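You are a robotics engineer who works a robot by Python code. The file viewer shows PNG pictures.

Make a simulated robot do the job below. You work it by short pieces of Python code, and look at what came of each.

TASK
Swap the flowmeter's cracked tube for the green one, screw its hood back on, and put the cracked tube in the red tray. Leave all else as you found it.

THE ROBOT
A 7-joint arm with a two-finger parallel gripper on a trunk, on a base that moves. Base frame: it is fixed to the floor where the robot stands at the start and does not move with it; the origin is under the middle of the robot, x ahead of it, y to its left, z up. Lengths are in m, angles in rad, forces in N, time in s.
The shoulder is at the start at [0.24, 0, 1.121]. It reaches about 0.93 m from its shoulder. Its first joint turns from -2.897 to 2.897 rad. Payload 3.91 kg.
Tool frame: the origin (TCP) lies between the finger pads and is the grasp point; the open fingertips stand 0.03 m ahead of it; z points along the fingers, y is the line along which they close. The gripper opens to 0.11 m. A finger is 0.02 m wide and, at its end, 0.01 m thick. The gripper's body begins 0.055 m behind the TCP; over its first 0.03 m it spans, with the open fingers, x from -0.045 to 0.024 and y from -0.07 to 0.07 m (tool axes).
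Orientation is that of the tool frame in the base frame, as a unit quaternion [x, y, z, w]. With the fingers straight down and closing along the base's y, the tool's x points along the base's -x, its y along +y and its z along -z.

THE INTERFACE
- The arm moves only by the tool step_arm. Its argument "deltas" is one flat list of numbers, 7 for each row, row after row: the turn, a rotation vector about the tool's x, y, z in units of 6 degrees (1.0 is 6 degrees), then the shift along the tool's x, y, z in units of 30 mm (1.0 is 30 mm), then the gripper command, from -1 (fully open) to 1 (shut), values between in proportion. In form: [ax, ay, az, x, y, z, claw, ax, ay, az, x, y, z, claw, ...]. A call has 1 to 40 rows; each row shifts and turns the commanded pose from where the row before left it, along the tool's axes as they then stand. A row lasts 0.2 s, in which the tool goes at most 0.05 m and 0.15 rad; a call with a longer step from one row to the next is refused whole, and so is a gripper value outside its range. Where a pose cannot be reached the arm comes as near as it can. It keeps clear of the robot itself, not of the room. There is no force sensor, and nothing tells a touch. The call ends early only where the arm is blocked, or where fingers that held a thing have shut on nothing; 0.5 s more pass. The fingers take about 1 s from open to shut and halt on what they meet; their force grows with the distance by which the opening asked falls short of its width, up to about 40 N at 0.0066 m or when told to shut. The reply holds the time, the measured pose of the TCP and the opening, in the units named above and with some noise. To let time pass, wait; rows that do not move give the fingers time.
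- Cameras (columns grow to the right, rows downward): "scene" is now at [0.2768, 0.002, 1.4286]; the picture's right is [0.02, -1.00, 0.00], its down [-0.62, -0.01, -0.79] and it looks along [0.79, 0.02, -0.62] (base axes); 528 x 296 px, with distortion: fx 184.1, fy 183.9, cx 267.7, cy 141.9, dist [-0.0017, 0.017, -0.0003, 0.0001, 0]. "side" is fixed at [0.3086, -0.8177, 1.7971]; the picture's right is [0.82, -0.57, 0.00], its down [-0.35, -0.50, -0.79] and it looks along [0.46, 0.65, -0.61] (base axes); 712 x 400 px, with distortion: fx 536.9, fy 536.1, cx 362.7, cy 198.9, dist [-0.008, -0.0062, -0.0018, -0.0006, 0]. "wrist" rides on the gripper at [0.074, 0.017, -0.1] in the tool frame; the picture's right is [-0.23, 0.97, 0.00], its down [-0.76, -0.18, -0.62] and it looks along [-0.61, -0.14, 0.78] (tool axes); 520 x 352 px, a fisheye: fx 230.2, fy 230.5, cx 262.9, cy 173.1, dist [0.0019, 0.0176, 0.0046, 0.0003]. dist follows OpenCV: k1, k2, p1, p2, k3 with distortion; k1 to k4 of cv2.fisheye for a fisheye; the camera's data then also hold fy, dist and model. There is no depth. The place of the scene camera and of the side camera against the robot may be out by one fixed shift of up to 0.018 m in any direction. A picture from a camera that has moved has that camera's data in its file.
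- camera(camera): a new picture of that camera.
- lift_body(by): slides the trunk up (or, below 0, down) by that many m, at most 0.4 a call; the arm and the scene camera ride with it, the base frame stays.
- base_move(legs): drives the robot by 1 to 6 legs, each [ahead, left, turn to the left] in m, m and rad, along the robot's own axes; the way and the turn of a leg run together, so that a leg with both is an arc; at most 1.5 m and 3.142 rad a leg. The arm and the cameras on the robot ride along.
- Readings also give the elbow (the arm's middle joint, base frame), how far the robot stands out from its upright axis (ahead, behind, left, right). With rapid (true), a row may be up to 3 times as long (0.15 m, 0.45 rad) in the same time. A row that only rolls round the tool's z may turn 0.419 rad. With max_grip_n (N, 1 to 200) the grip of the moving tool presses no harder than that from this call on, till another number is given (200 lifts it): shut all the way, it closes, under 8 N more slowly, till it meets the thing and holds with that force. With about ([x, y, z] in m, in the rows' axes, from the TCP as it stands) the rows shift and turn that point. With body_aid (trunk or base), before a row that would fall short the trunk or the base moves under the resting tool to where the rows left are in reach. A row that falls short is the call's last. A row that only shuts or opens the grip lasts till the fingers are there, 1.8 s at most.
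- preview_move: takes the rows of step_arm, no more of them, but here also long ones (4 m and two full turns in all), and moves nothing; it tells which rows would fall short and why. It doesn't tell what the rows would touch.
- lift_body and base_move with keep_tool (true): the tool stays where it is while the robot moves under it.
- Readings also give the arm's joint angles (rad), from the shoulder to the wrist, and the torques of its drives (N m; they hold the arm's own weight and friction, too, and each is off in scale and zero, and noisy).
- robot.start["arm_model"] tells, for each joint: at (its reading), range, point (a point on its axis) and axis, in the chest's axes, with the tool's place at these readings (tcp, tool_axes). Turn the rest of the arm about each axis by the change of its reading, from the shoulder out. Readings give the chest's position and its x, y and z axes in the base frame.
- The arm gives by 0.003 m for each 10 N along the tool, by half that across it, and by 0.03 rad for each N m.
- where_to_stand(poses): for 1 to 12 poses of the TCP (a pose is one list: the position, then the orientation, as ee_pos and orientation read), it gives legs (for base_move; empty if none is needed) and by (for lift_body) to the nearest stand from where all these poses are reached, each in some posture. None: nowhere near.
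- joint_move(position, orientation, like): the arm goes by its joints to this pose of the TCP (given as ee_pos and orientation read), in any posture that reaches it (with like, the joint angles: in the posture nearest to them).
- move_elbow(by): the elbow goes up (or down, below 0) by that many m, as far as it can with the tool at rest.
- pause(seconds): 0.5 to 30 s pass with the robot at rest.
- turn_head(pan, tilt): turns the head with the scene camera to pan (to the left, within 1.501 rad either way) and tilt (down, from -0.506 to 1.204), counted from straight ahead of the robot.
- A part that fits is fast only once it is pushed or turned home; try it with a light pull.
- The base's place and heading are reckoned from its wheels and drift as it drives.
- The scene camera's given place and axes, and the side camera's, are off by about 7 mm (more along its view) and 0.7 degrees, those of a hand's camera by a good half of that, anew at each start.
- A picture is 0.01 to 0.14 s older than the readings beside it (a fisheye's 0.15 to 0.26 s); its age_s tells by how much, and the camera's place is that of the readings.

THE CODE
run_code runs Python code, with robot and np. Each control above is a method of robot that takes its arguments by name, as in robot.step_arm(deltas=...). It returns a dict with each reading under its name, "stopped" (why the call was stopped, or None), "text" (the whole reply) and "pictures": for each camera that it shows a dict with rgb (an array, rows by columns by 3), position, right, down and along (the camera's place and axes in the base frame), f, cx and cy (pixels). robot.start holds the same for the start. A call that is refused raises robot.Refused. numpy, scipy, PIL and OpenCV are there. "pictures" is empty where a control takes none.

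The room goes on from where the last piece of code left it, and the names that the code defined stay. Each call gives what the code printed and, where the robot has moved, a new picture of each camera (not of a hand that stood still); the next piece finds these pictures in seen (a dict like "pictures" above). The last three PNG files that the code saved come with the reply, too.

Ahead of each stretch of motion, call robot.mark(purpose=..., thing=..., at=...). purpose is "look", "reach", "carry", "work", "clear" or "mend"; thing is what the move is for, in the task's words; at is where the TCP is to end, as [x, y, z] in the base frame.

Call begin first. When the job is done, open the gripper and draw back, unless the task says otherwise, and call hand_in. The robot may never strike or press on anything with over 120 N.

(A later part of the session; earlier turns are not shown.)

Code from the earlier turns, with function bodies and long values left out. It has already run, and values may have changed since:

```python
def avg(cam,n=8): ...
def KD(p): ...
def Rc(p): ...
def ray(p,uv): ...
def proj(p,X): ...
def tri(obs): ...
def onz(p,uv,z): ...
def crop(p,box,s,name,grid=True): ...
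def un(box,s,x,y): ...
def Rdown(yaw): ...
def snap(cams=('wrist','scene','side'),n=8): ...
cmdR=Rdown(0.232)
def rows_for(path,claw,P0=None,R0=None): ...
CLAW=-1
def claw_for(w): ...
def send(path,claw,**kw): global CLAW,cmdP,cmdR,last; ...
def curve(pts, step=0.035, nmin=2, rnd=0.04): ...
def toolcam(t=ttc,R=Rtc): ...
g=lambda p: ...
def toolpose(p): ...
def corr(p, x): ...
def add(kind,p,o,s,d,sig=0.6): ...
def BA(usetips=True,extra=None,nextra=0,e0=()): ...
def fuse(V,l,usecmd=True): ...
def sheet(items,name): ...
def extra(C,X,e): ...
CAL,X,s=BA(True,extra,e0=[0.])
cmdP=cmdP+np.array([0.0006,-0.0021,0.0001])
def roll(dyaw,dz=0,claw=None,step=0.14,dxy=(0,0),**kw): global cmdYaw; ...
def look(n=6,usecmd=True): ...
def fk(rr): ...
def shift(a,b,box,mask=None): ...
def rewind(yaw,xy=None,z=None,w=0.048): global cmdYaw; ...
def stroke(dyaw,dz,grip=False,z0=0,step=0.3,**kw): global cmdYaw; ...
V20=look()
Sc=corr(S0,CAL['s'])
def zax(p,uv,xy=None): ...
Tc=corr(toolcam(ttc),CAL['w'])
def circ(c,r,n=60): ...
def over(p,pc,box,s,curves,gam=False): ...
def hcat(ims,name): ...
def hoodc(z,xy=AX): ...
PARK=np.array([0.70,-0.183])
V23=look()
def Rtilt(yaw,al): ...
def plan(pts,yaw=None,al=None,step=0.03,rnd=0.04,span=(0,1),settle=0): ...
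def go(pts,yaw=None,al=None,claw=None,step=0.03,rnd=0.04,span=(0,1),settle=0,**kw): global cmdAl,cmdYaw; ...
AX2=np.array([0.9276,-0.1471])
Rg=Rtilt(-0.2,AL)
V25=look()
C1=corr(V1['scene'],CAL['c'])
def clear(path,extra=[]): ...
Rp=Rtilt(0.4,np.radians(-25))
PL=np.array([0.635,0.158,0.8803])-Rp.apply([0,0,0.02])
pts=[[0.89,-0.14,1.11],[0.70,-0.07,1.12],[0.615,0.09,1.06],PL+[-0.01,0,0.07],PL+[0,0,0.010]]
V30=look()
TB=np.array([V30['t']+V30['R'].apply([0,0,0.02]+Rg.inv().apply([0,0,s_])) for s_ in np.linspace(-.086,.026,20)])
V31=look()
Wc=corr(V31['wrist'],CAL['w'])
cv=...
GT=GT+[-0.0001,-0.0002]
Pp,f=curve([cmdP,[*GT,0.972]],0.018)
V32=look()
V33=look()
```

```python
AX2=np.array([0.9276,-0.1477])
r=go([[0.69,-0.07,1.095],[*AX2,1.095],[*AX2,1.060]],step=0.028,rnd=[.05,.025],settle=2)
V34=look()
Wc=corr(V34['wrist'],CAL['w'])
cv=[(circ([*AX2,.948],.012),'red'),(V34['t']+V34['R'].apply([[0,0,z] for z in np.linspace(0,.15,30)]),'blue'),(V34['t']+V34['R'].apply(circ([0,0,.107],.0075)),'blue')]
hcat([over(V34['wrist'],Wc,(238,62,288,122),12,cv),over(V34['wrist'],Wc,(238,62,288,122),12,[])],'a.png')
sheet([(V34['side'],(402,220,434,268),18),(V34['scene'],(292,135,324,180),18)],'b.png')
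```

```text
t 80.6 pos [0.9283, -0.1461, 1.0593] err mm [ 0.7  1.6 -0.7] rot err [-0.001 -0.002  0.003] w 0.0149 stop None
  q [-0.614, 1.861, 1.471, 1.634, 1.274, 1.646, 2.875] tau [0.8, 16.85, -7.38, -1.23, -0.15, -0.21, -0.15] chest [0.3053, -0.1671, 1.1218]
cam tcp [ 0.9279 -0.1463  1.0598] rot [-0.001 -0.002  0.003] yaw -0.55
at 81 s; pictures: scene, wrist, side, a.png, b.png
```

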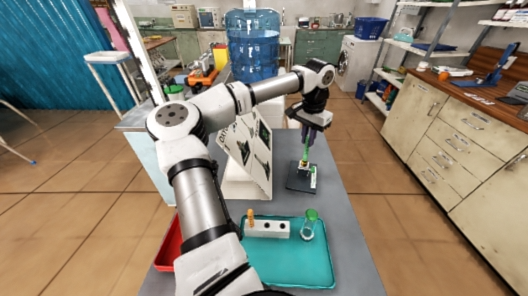

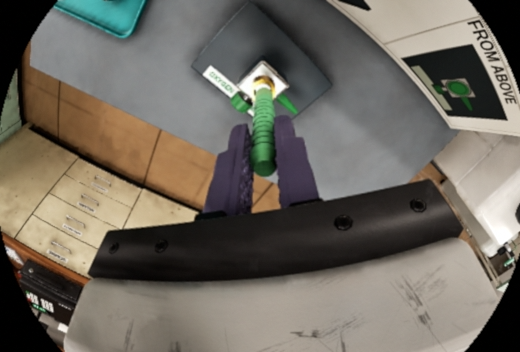

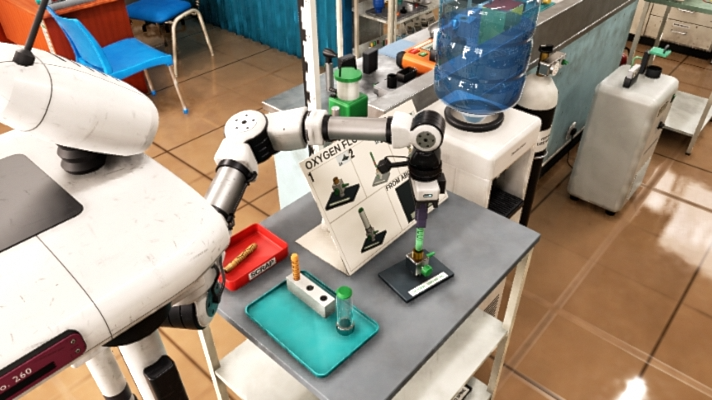

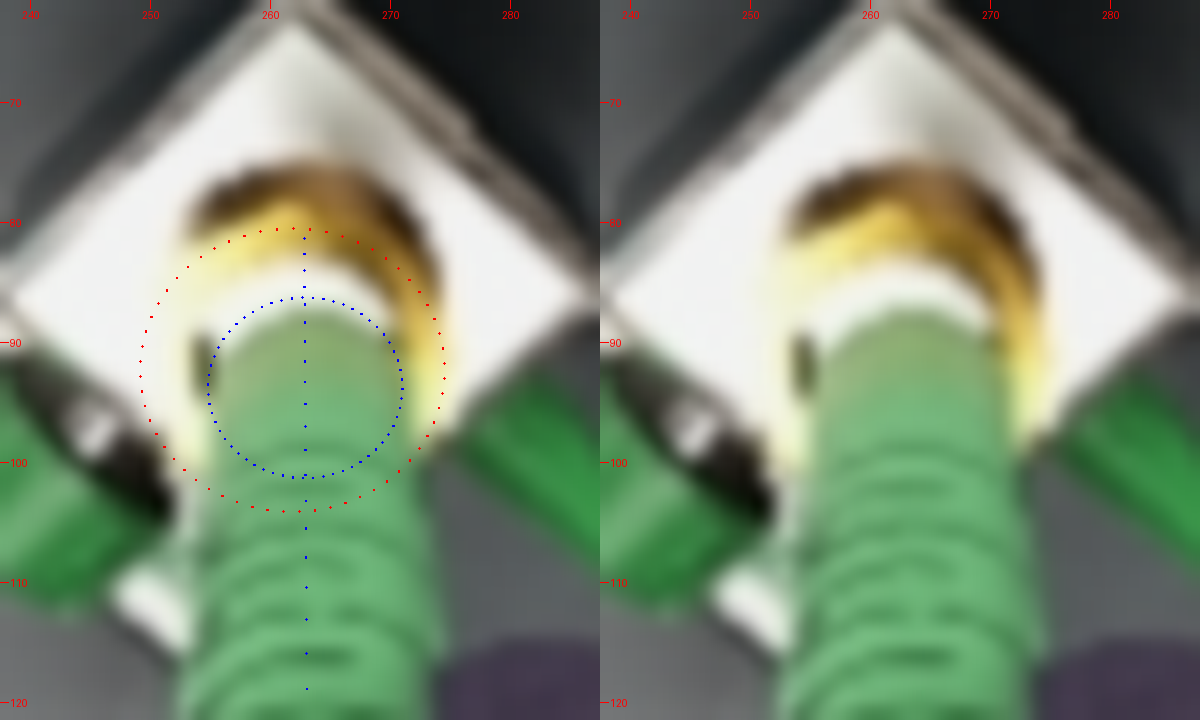

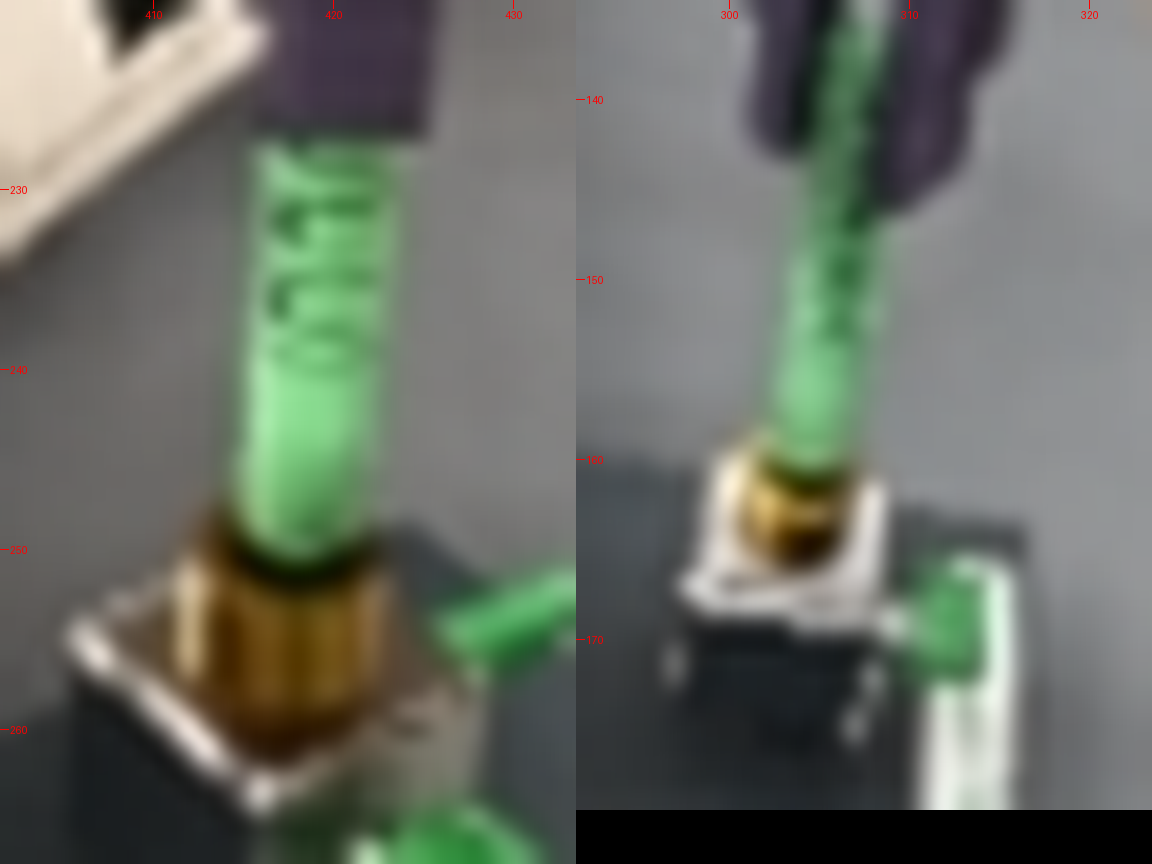

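```python
A3=AX2+[-0.0022,0.0]
r=go([[*A3,1.0565]],step=0.004,settle=2)
V35=look()
sheet([(V35['wrist'],(238,62,288,122),12),(V35['side'],(402,220,434,268),18)],'a.png')
print('hand',shift(V34['side'],V35['side'],(410,175,445,205)))
```

```text
t 81.7 pos [0.9272, -0.1461, 1.056] err mm [ 1.8  1.6 -0.5] rot err [-0.002  0.001  0.003] w 0.0149 stop None
  q [-0.618, 1.857, 1.475, 1.644, 1.278, 1.641, 2.869] tau [1.45, 16.52, -6.94, -1.44, -0.11, -0.25, -0.1] chest [0.3053, -0.167, 1.1218]
cam tcp [ 0.9267 -0.1465  1.0578] rot [-0.003  0.     0.002] yaw -0.55
hand (array([-0.62,  1.5 ]), 0.992)
at 82 s; pictures: scene, wrist, side, a.png
```

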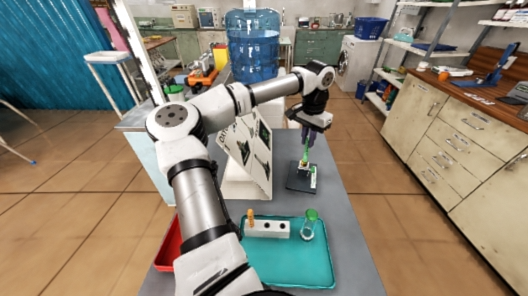

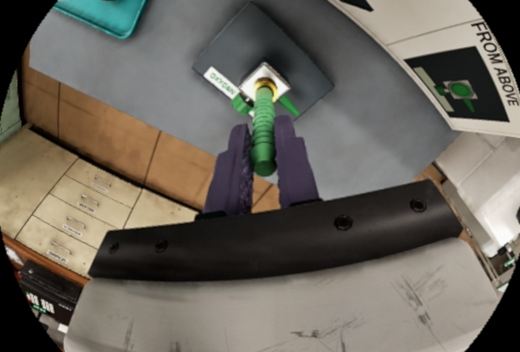

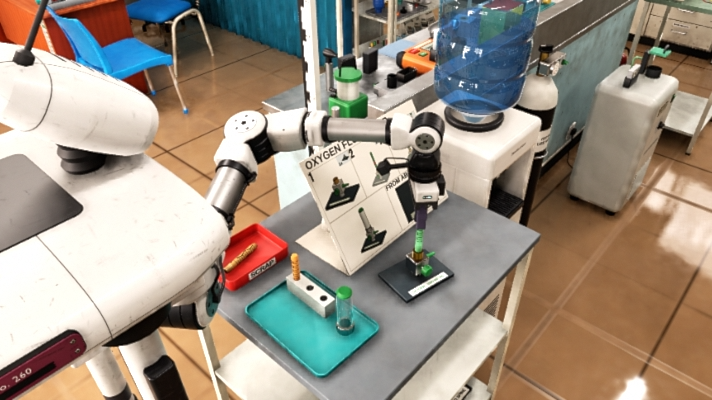

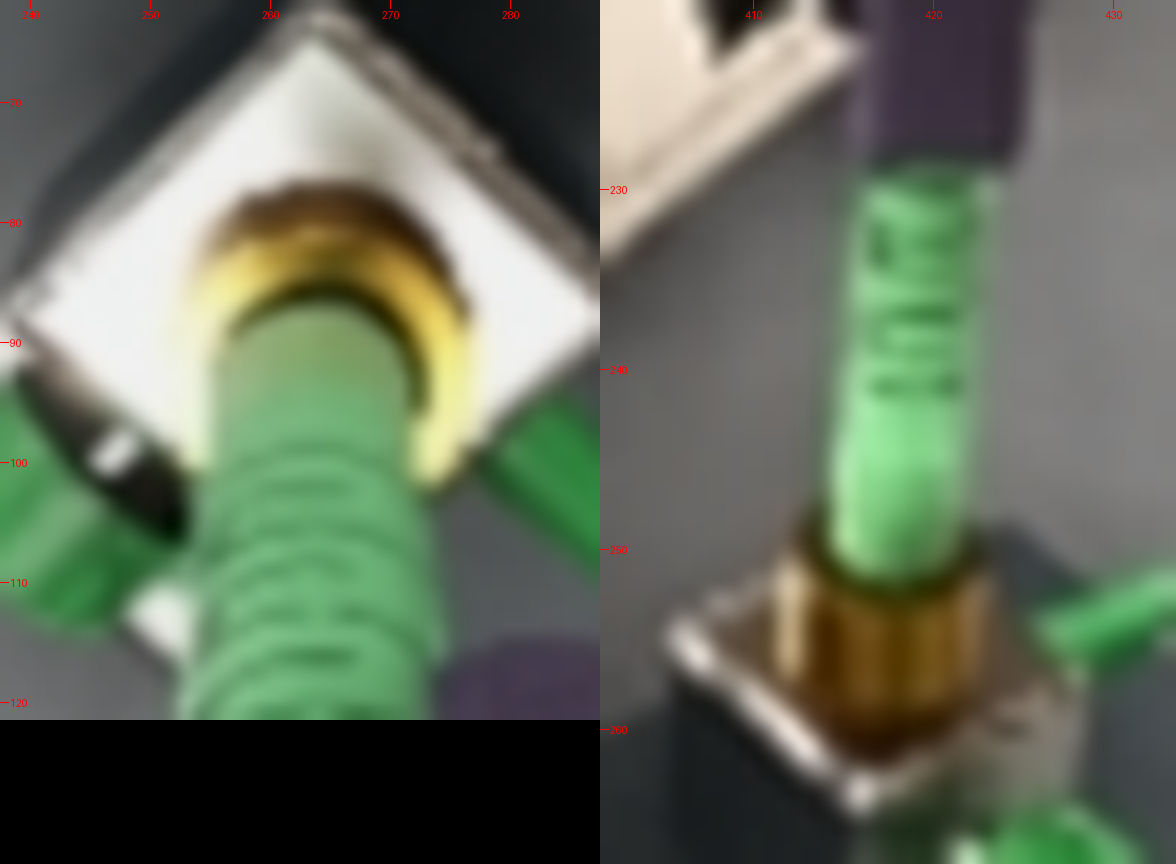

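```python
A3=A3+[0.0001,0.0007]
robot.mark(purpose="work",thing="seat the green tube",at=[*A3,1.037])
r=go([[*A3,1.055],[*A3,1.046]],step=0.003,rnd=0.001,settle=1)
V36=look()
sheet([(V36['wrist'],(238,62,288,182),7),(V36['side'],(402,220,434,268),18)],'a.png')
print('hand',shift(V35['side'],V36['side'],(410,175,445,205)),'plate',shift(V35['side'],V36['side'],(400,275,450,300)))
```

```text
t 83.0 pos [0.9261, -0.1447, 1.0459] err mm [ 0.6  2.3 -0.1] rot err [-0.002  0.001  0.003] w 0.0149 stop None
  q [-0.621, 1.843, 1.487, 1.656, 1.292, 1.627, 2.866] tau [1.35, 16.4, -7.05, -1.14, -0.09, -0.29, -0.13] chest [0.3053, -0.167, 1.1218]
cam tcp [ 0.9264 -0.1452  1.0475] rot [-0.002 -0.001  0.001] yaw -0.55
hand (array([-0.93,  3.85]), 0.974) plate (array([-0.02,  0.  ]), 0.999)
at 83 s; pictures: scene, wrist, side, a.png
```

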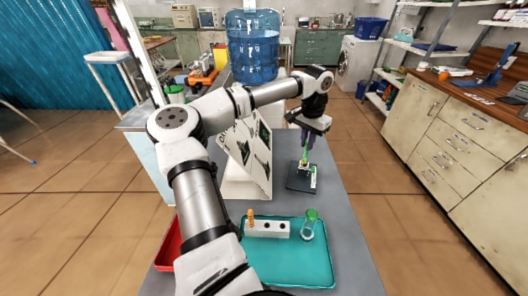

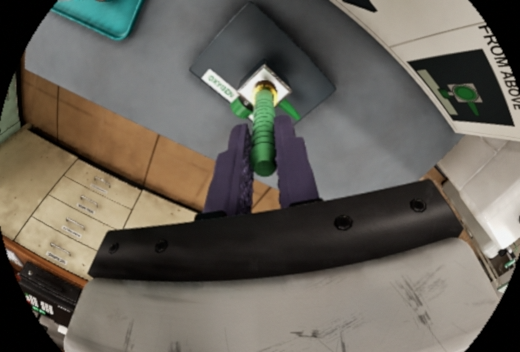

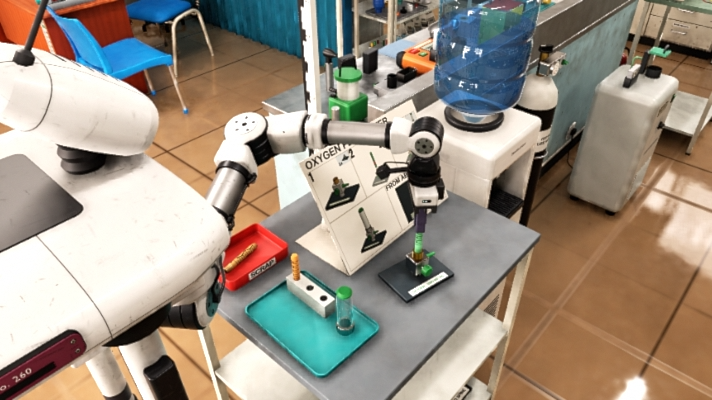

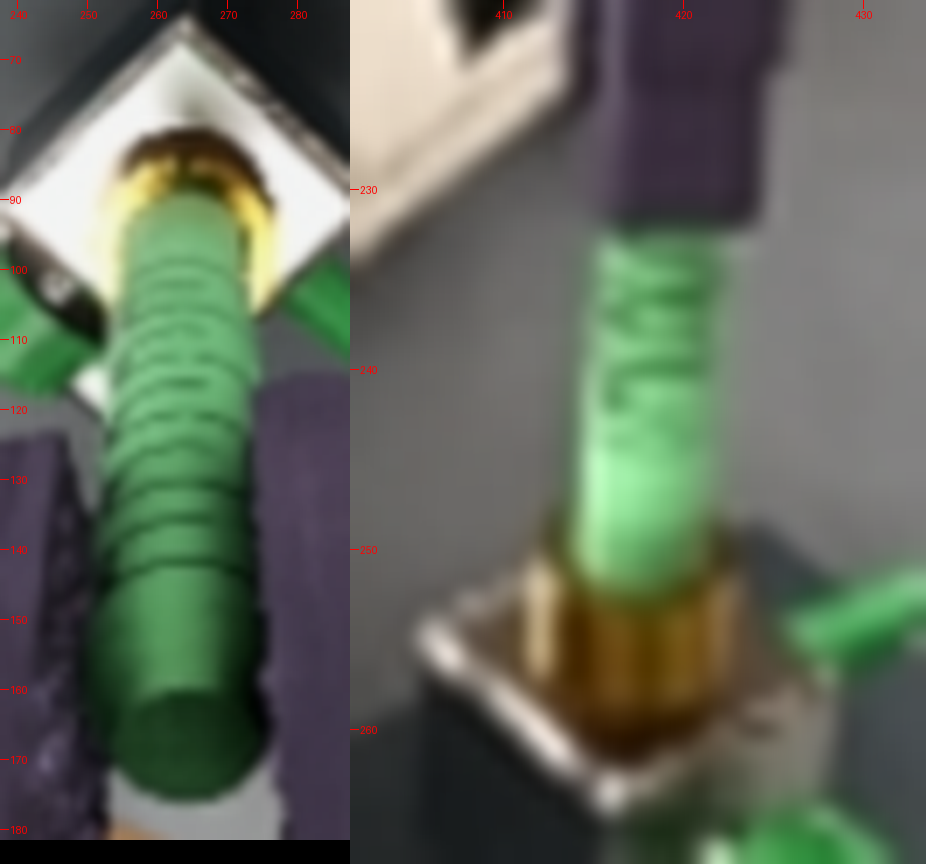

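```python
r=go([[*A3,1.033]],step=0.003,settle=2)
V37=look()
sheet([(V36['wrist'],(238,62,288,182),7),(V37['wrist'],(238,62,288,182),7),(V37['side'],(402,220,434,268),18)],'a.png')
print('hand',shift(V36['side'],V37['side'],(410,178,445,208)),'per10mm',proj(Sc,[*A3,1.10])-proj(Sc,[*A3,1.11]),'plate',shift(V35['side'],V37['side'],(400,275,450,300)))
```

```text
t 84.7 pos [0.9253, -0.145, 1.0375] err mm [-0.2  2.   4.5] rot err [-0.001 -0.002  0.003] w 0.0149 stop None
  q [-0.623, 1.833, 1.497, 1.665, 1.304, 1.614, 2.862] tau [1.38, 13.88, -3.96, -0.41, -0.09, -0.29, -0.13] chest [0.3047, -0.1657, 1.1206]
cam tcp [ 0.9261 -0.1456  1.039 ] rot [-0.003 -0.004  0.005] yaw -0.55
hand (array([-0.62,  3.41]), 0.979) per10mm [[-0.29015159  3.70472043]] plate (array([-0.02,  0.03]), 0.999)
at 85 s; pictures: scene, wrist, side, a.png
```

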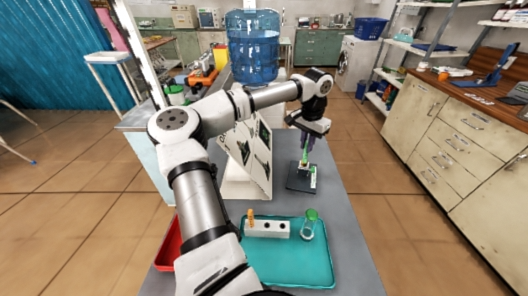

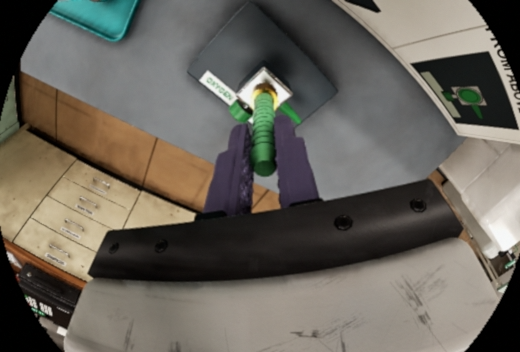

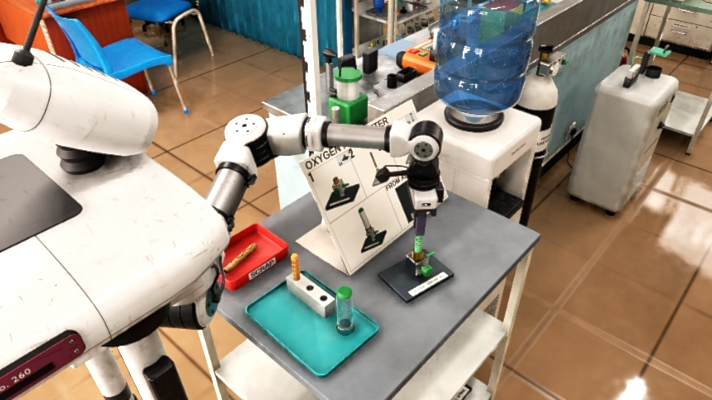

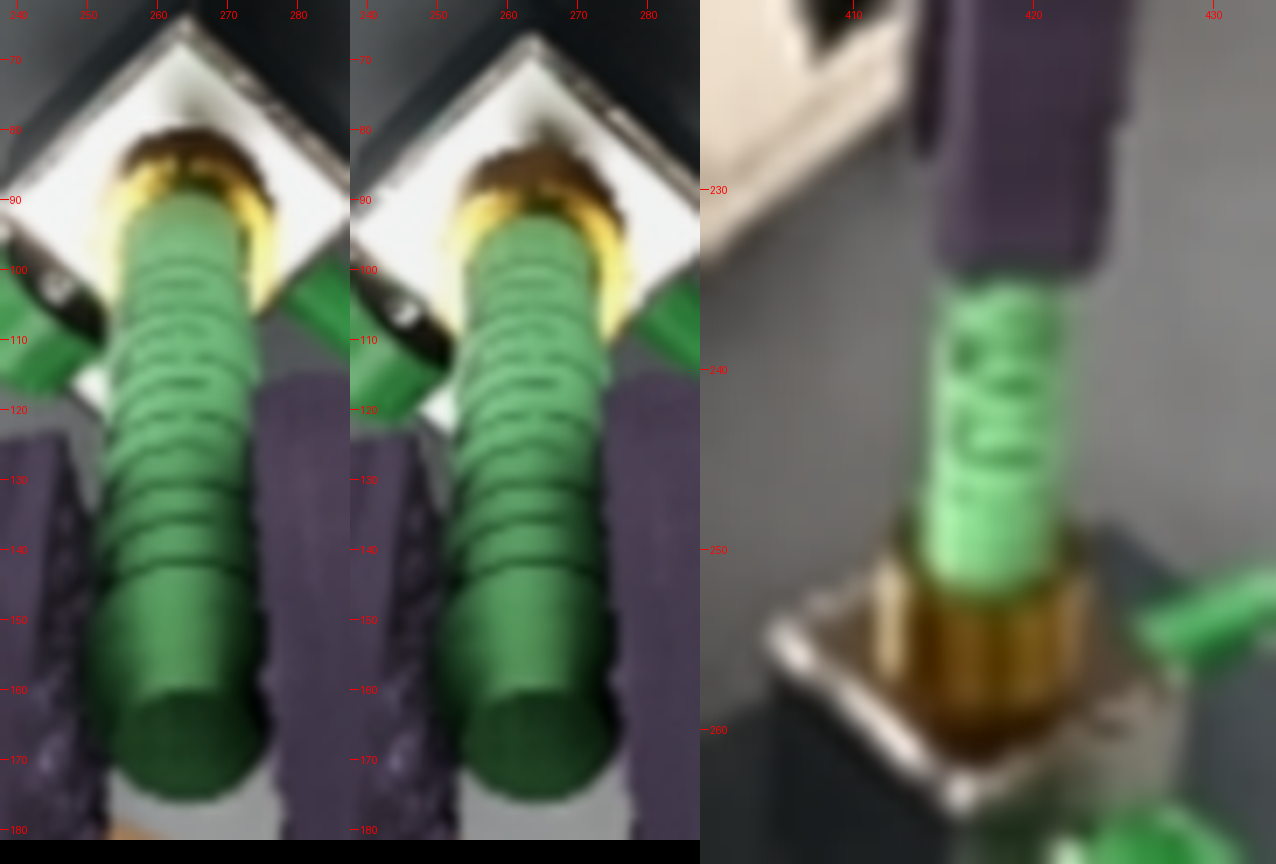

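```python
r=go([[*A3,1.0392]],step=0.003,settle=2)
V38=look()
print('hand',shift(V37['side'],V38['side'],(410,181,445,211)))
sheet([(V37['wrist'],(238,62,288,182),7),(V38['wrist'],(238,62,288,182),7),(V38['side'],(402,220,434,268),18)],'a.png')
```

```text
t 86.0 pos [0.9273, -0.1458, 1.0384] err mm [ 1.8  1.2 -0.8] rot err [-0.002  0.001  0.003] w 0.0149 stop None
  q [-0.621, 1.834, 1.494, 1.663, 1.3, 1.618, 2.864] tau [1.6, 17.01, -7.55, -1.17, -0.18, -0.2, -0.08] chest [0.3063, -0.1661, 1.1214]
cam tcp [ 0.9265 -0.1452  1.0394] rot [-0.003  0.     0.002] yaw -0.55
hand (array([ 0.21, -0.73]), 0.99)
at 86 s; pictures: scene, wrist, side, a.png
```

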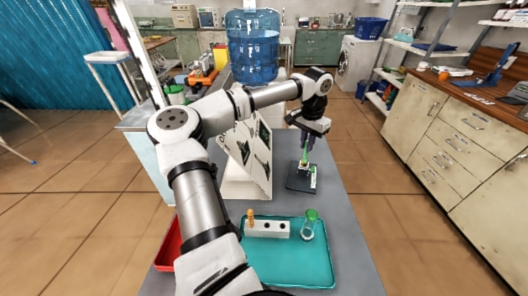

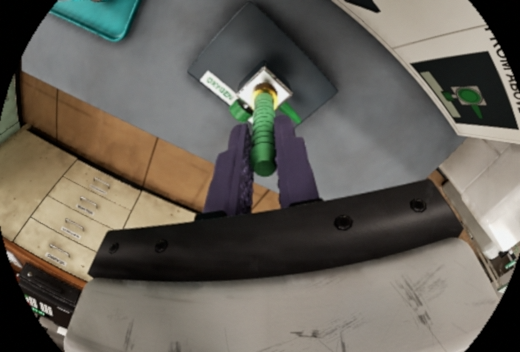

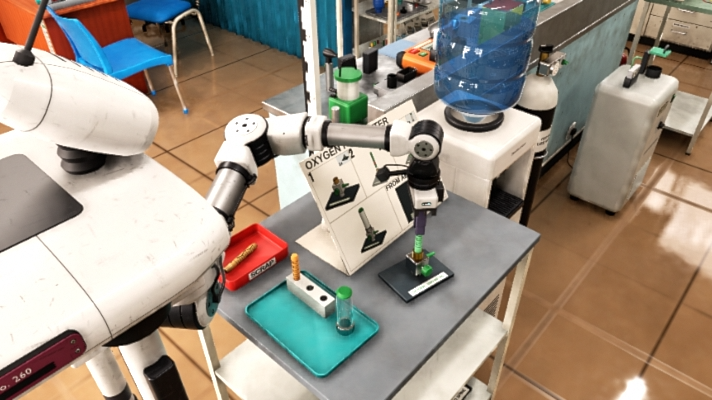

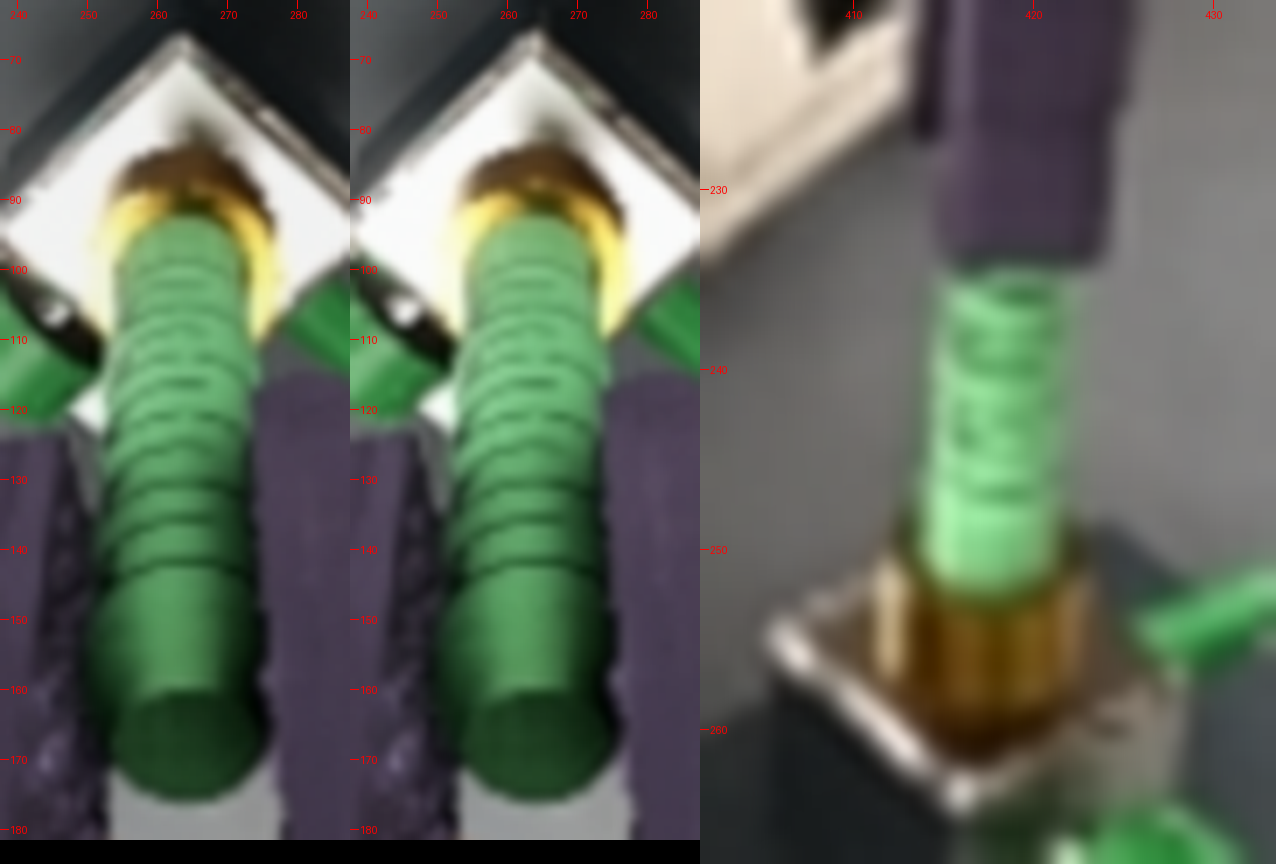

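```python
def relpose(Va,Vb):
    # tool motion between two close wrist views, from patches on the plate/table (planar depths known)
    Wa=corr(Va['wrist'],CAL['w']);O=[]
    feats=[X['Pnr'],X['Pfl'],[0.868,-0.19,0.869],[0.89,-0.19,0.869],[0.757,-0.228,0.875],[0.927,-0.185,0.917],[0.906,-0.127,0.932],[0.965,-0.147,0.917]]
    for F in feats:
        u=proj(Wa,F)[0];x,y=int(u[0]),int(u[1]);h=9
        if y-h<0: continue
        try: d,cc=shift(Va['wrist'],Vb['wrist'],(x-h,y-h,x+h,y+h));O.append((np.array(F),u,d,cc))
        except Exception as e: pass
    return O
for a,b in ((V37,V38),):
    for o in relpose(a,b): print(o[0].round(3),o[1].round(0),o[2],o[3],'1mm up:',(proj(corr(a['wrist'],CAL['w']),o[0]-[0,0,.001])[0]-o[1]).round(2))
print('finger side',shift(V37['side'],V38['side'],(411,228,426,240)),shift(V36['side'],V38['side'],(411,225,426,237)))
print('scene',shift(V37['scene'],V38['scene'],(296,115,332,152)),shift(V36['scene'],V38['scene'],(296,115,332,150)),proj(C1,[*A3,1.071])-proj(C1,[*A3,1.07]))
```

```text
[ 0.853 -0.202  0.869] [186.  72.] [0.43 0.18] 0.996 1mm up: [ 0.24 -0.21]
[ 1.001 -0.093  0.869] [336.  92.] [-0.07 -0.19] 0.999 1mm up: [-0.22 -0.26]
[ 0.868 -0.19   0.869] [201.  72.] [0.18 0.13] 0.999 1mm up: [ 0.2 -0.2]
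[ 0.89  -0.19   0.869] [215.  83.] [0.5  0.03] 0.994 1mm up: [ 0.15 -0.24]
[ 0.757 -0.228  0.875] [114.  44.] [ 0.69 -0.05] 0.99 1mm up: [ 0.44 -0.14]
[ 0.927 -0.185  0.917] [237. 116.] [ 0.03 -0.03] 0.956 1mm up: [ 0.09 -0.4 ]
[ 0.906 -0.127  0.932] [262.  66.] [ 0.22 -0.44] 0.995 1mm up: [ 0.   -0.24]
[ 0.965 -0.147  0.917] [289. 116.] [-0.34 -0.55] 0.99 1mm up: [-0.1 -0.4]
finger side (array([-0.03, -0.31]), 0.987) (array([-0.46,  1.62]), 0.961)
scene (array([ 0.12, -0.62]), 0.994) (array([-0.45,  1.7 ]), 0.976) [[ 0.04013688 -0.24893952]]
at 86 s; pictures: none, as the robot has not moved
```

```python
r=go([[*A3,1.0412]],step=0.002,settle=2)
V39=look()
print('hand',shift(V38['side'],V39['side'],(410,181,445,211)),'scene',shift(V38['scene'],V39['scene'],(296,115,332,152)))
```

```text
t 87.1 pos [0.9259, -0.1458, 1.0423] err mm [0.4 1.2 1.1] rot err [-0.002  0.001  0.003] w 0.0149 stop None
  q [-0.621, 1.838, 1.492, 1.66, 1.297, 1.621, 2.864] tau [1.31, 16.74, -7.25, -0.99, -0.06, -0.22, -0.11] chest [0.3063, -0.1661, 1.1214]
cam tcp [ 0.9274 -0.1455  1.0433] rot [-0.002 -0.001  0.003] yaw -0.55
hand (array([ 0.11, -1.  ]), 0.991) scene (array([ 0.19, -0.58]), 0.983)
at 87 s; pictures: scene, wrist, side
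```

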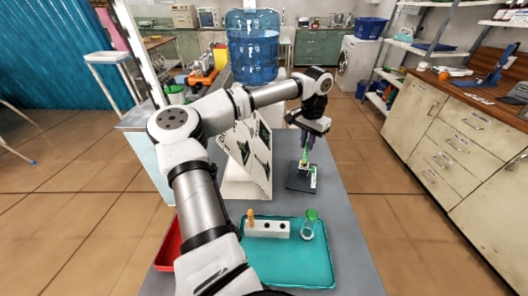

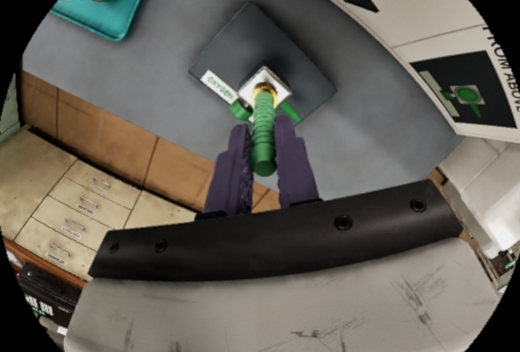

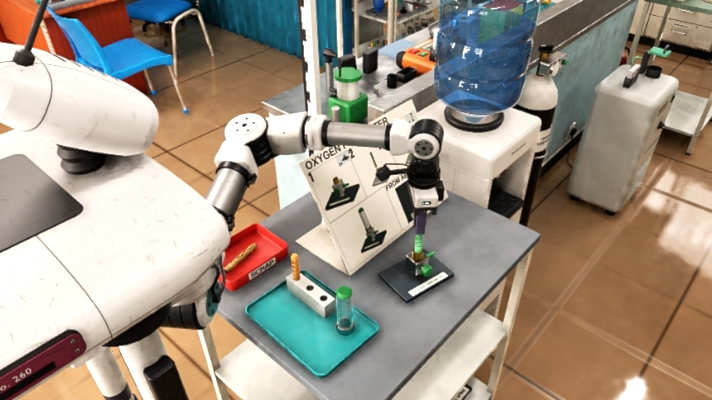

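```python
r=go([[*A3,1.058]],step=0.006)
r=go([[*A3,1.046]],step=0.003)
print('free?',r['joint torques'][2])
if r['joint torques'][2]<-6.2:
    r=go([[*A3,1.029]],step=0.003,settle=2)
V40=look()
print('hand vs first press',shift(V37['side'],V40['side'],(410,181,445,211)),'finger',shift(V37['side'],V40['side'],(411,228,426,240)))
sheet([(V37['wrist'],(238,62,288,182),7),(V40['wrist'],(238,62,288,182),7),(V40['side'],(402,220,434,268),18)],'a.png')
for o in relpose(V37,V40): print(o[0].round(3),o[2],o[3])
```

```text
t 88.3 pos [0.9262, -0.1449, 1.0586] err mm [0.7 2.1 0.6] rot err [-0.002  0.001  0.003] w 0.0149 stop None
  q [-0.62, 1.857, 1.47, 1.644, 1.278, 1.646, 2.871] tau [0.95, 16.62, -7.46, -1.51, -0.15, -0.22, -0.11] chest [0.3063, -0.1661, 1.1214]
t 89.8 pos [0.9263, -0.1471, 1.0447] err mm [ 0.8 -0.1 -1.3] rot err [-0.002  0.001  0.001] w 0.0149 stop None
  q [-0.62, 1.841, 1.485, 1.656, 1.293, 1.628, 2.866] tau [1.0, 16.76, -7.02, -0.75, -0.05, -0.31, -0.18] chest [0.3063, -0.1661, 1.1214]
free? -7.02
t 91.7 pos [0.9256, -0.1463, 1.038] err mm [0.1 0.7 9. ] rot err [-0.002 -0.008  0.003] w 0.0149 stop None
  q [-0.623, 1.829, 1.496, 1.667, 1.309, 1.614, 2.861] tau [1.54, 11.28, -0.34, 0.55, -0.2, -0.34, -0.11] chest [0.3051, -0.1662, 1.1206]
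cam tcp [ 0.9259 -0.1465  1.0372] rot [-0.001 -0.008  0.003] yaw -0.55
hand vs first press (array([-0.18,  0.22]), 0.994) finger (array([-0.19,  0.26]), 0.994)
[ 0.853 -0.202  0.869] [-0.16  0.2 ] 0.998
[ 1.001 -0.093  0.869] [-0.29 -0.21] 0.998
[ 0.868 -0.19   0.869] [-0.3  -0.01] 0.999
[ 0.89  -0.19   0.869] [-0.06 -0.03] 0.996
[ 0.757 -0.228  0.875] [-0.64 -0.09] 0.99
[ 0.927 -0.185  0.917] [-0.15 -0.07] 0.986
[ 0.906 -0.127  0.932] [ 0.06 -0.24] 0.997
[ 0.965 -0.147  0.917] [-0.11 -0.18] 0.992
at 92 s; pictures: scene, wrist, side, a.png
```

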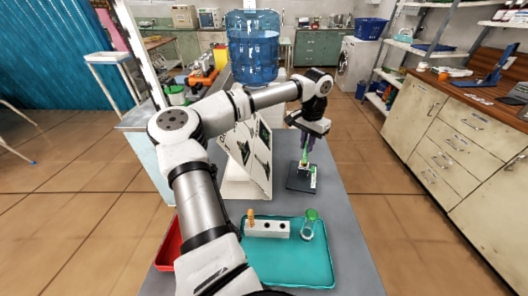

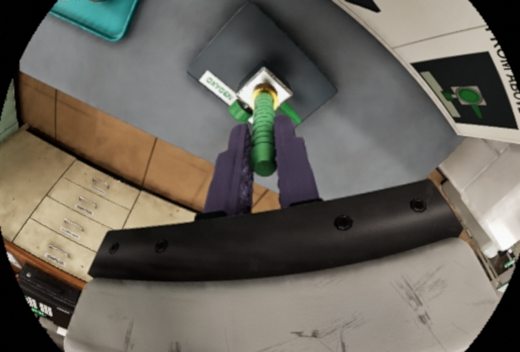

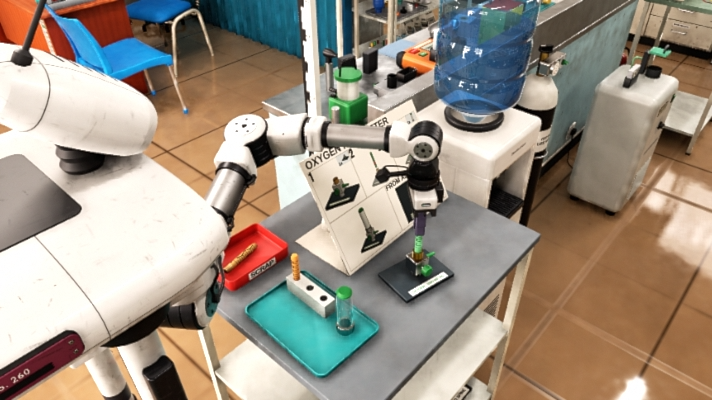

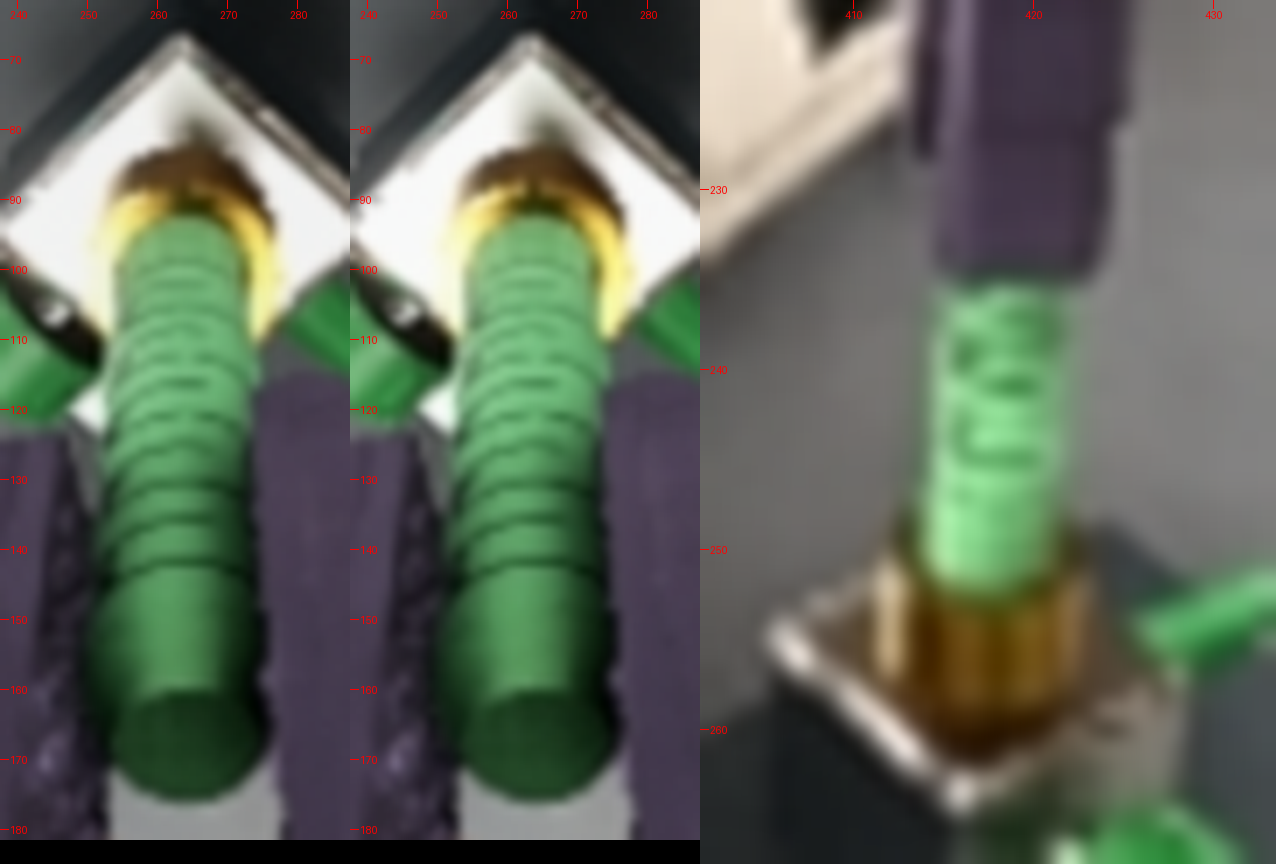

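```python
robot.mark(purpose="clear",thing="green tube",at=[*A3,1.09])
r=send([(np.array([*A3,1.033]),cmdR),(np.array([*A3,1.0365]),cmdR),(np.array([*A3,1.0365]),cmdR)],[1,1,claw_for(0.055)])
HP=PARK+[0,0.0002]
robot.mark(purpose="reach",thing="flowmeter's hood",at=[*HP,0.968])
Pp,f=curve([cmdP,[*A3,1.075]],0.02)
up=[(np.array([*A3,z]),cmdR) for z in (1.045,1.062,1.08)]
keep=cmdP.copy();cmdP=up[-1][0]
path,_,_=plan([[*A3,1.115],[*HP,1.085],[*HP,1.02]],2.6,0,step=0.03,rnd=[0.035,0.05],span=(0,0.97),settle=2)
cmdP=keep;path=up+path
print(robot.preview_move(deltas=rows_for(path,CLAW))['text'])
r=send(path,CLAW);cmdYaw=2.6
V41=look()
Wc=corr(V41['wrist'],CAL['w'])
cv=hoodc(0.984,HP)+[(V41['t']+V41['R'].apply([[0,0,z] for z in np.linspace(0,.15,30)]),'yellow')]
hcat([over(V41['wrist'],Wc,(215,50,315,170),8,cv),over(V41['side'],Sc,(320,255,370,345),10,cv)],'a.png')
sheet([(v['side'],(405,208,435,272),15) for v in (V23,V25,V41)],'b.png')
```

```text
t 93.2 pos [0.9261, -0.1462, 1.0367] err mm [0.6 0.8 0.2] rot err [-0.001  0.002  0.003] w 0.0548 stop None
  q [-0.621, 1.829, 1.496, 1.663, 1.302, 1.62, 2.862] tau [1.2, 16.15, -7.2, -1.38, -0.16, -0.15, -0.1] chest [0.3055, -0.1669, 1.12]
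every row is in reach
t 99.1 pos [0.7011, -0.1814, 1.0214] err mm [1.1 1.4 1.4] rot err [-0.006  0.002  0.001] w 0.0548 stop None
  q [-0.939, 1.908, 1.328, 2.428, 1.168, 1.464, -0.738] tau [1.37, 10.59, -4.77, -1.94, 0.02, -0.31, -0.04] chest [0.3056, -0.167, 1.1201]
cam tcp [ 0.6992 -0.182   1.0212] rot [-0.005  0.     0.001] yaw 2.6
at 99 s; pictures: scene, wrist, side, a.png, b.png
```

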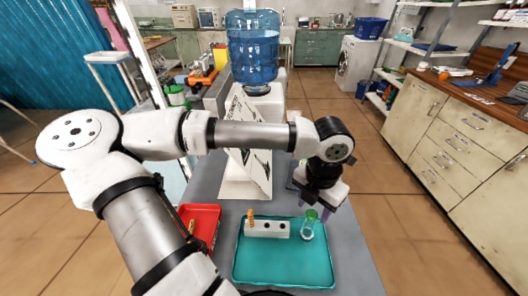

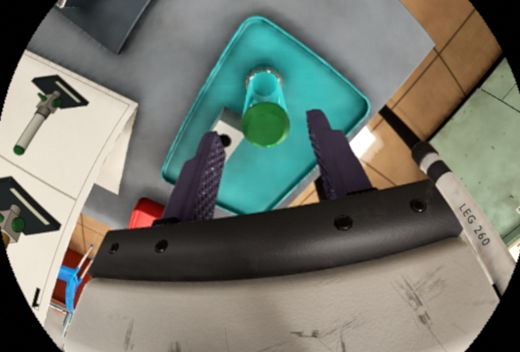

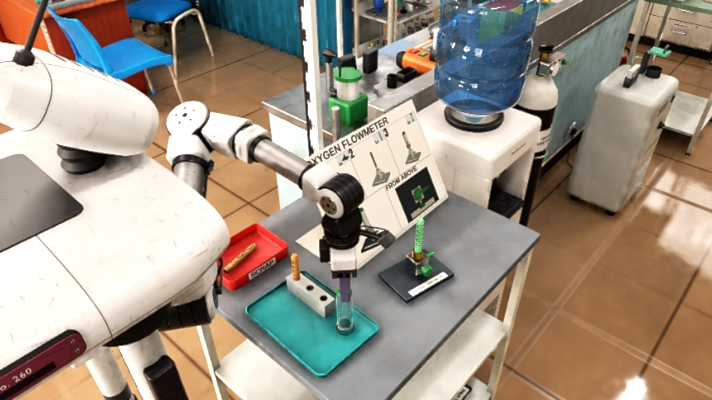

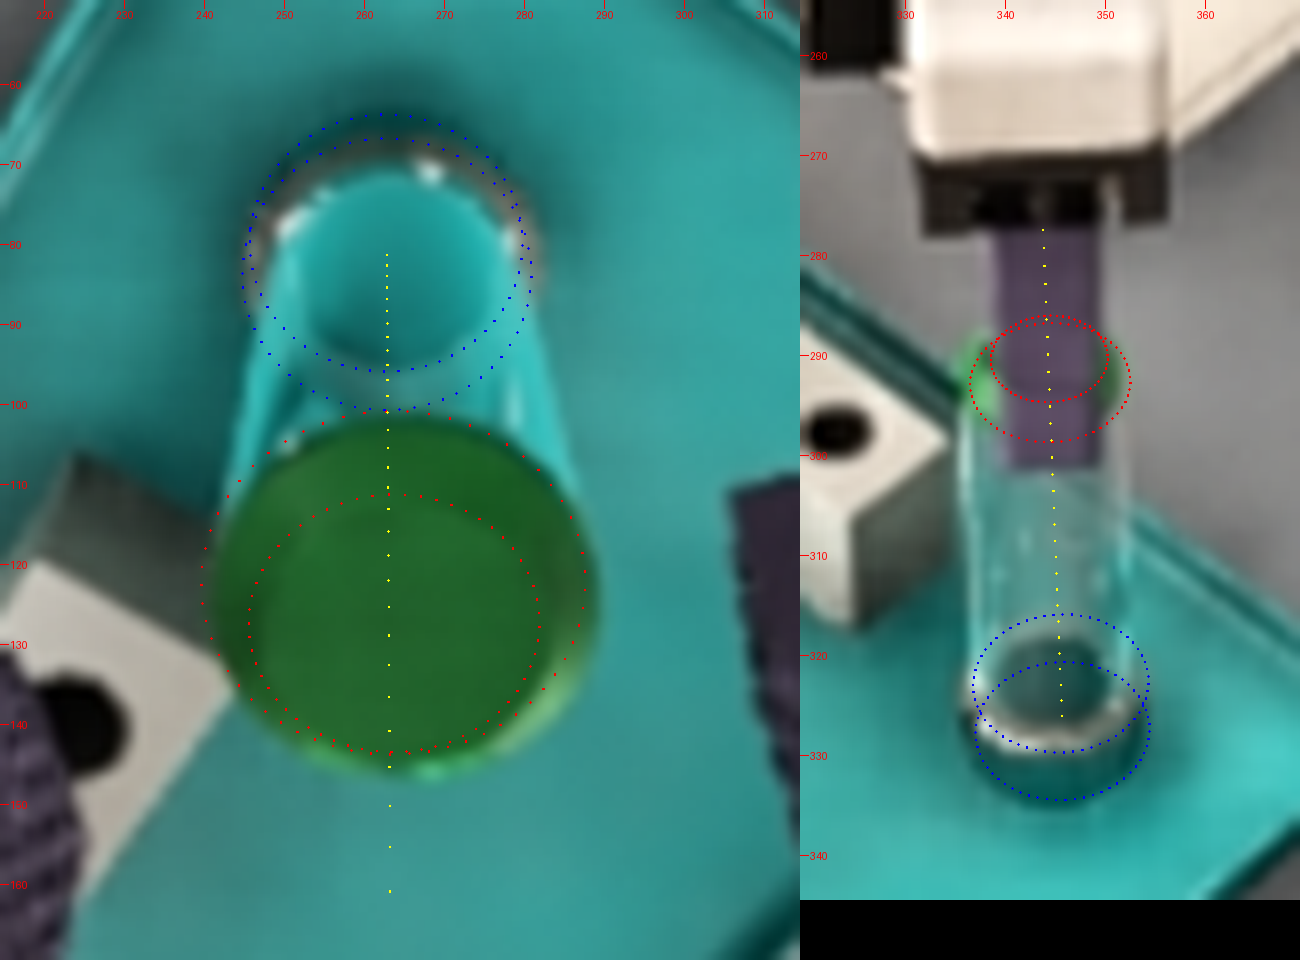

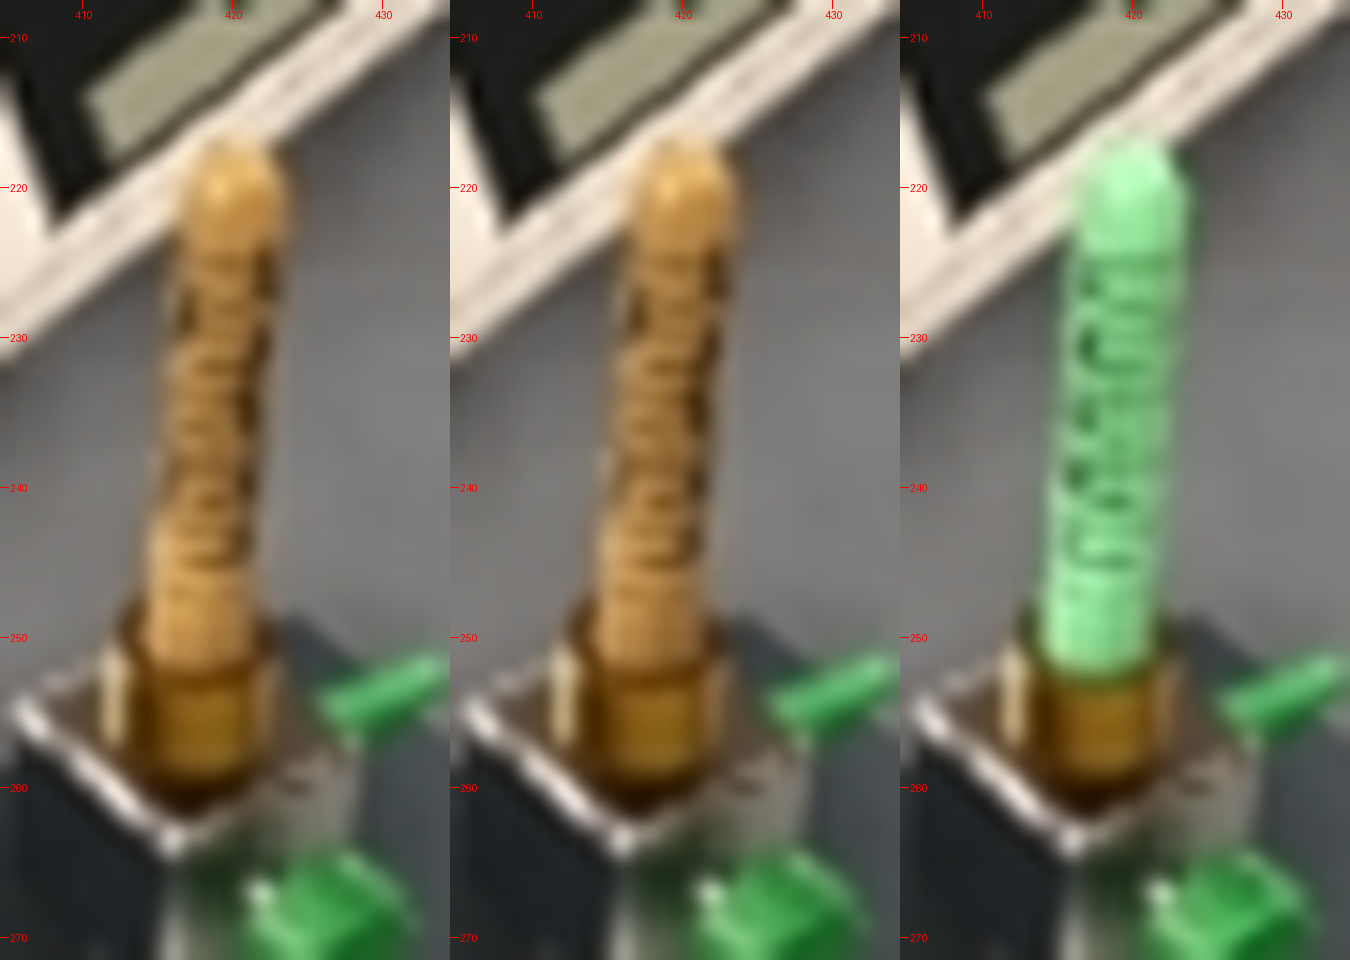

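```python
HP2=HP+[-0.0016,-0.0006]
Pp,f=curve([cmdP,[*HP2,0.968]],0.02)
r=send([(p,cmdR) for p in Pp]+[(Pp[-1],cmdR)],[claw_for(0.048)]*(len(Pp)+1))
V42=look()
cv=[(circ([0,0,-.0165],.012),'red'),(circ([0,0,-.0095],.017),'red'),(circ([0,0,.086],.019),'blue')]
hcat([over(v['wrist'],Tc,(222,70,306,210),6,cv,True) for v in (V20,V42)],'a.png')
```

```text
t 100.6 pos [0.6995, -0.1824, 0.9678] err mm [ 1.1  1.  -0.2] rot err [-0.005  0.004  0.001] w 0.0468 stop None
  q [-0.909, 1.869, 1.487, 2.471, 1.314, 1.386, -0.778] tau [0.93, 11.5, -5.2, -1.16, -0.12, -0.18, -0.1] chest [0.3056, -0.1669, 1.1201]
cam tcp [ 0.6987 -0.1806  0.9703] rot [-0.004  0.003  0.   ] yaw 2.6
at 101 s; pictures: scene, wrist, side, a.png
```

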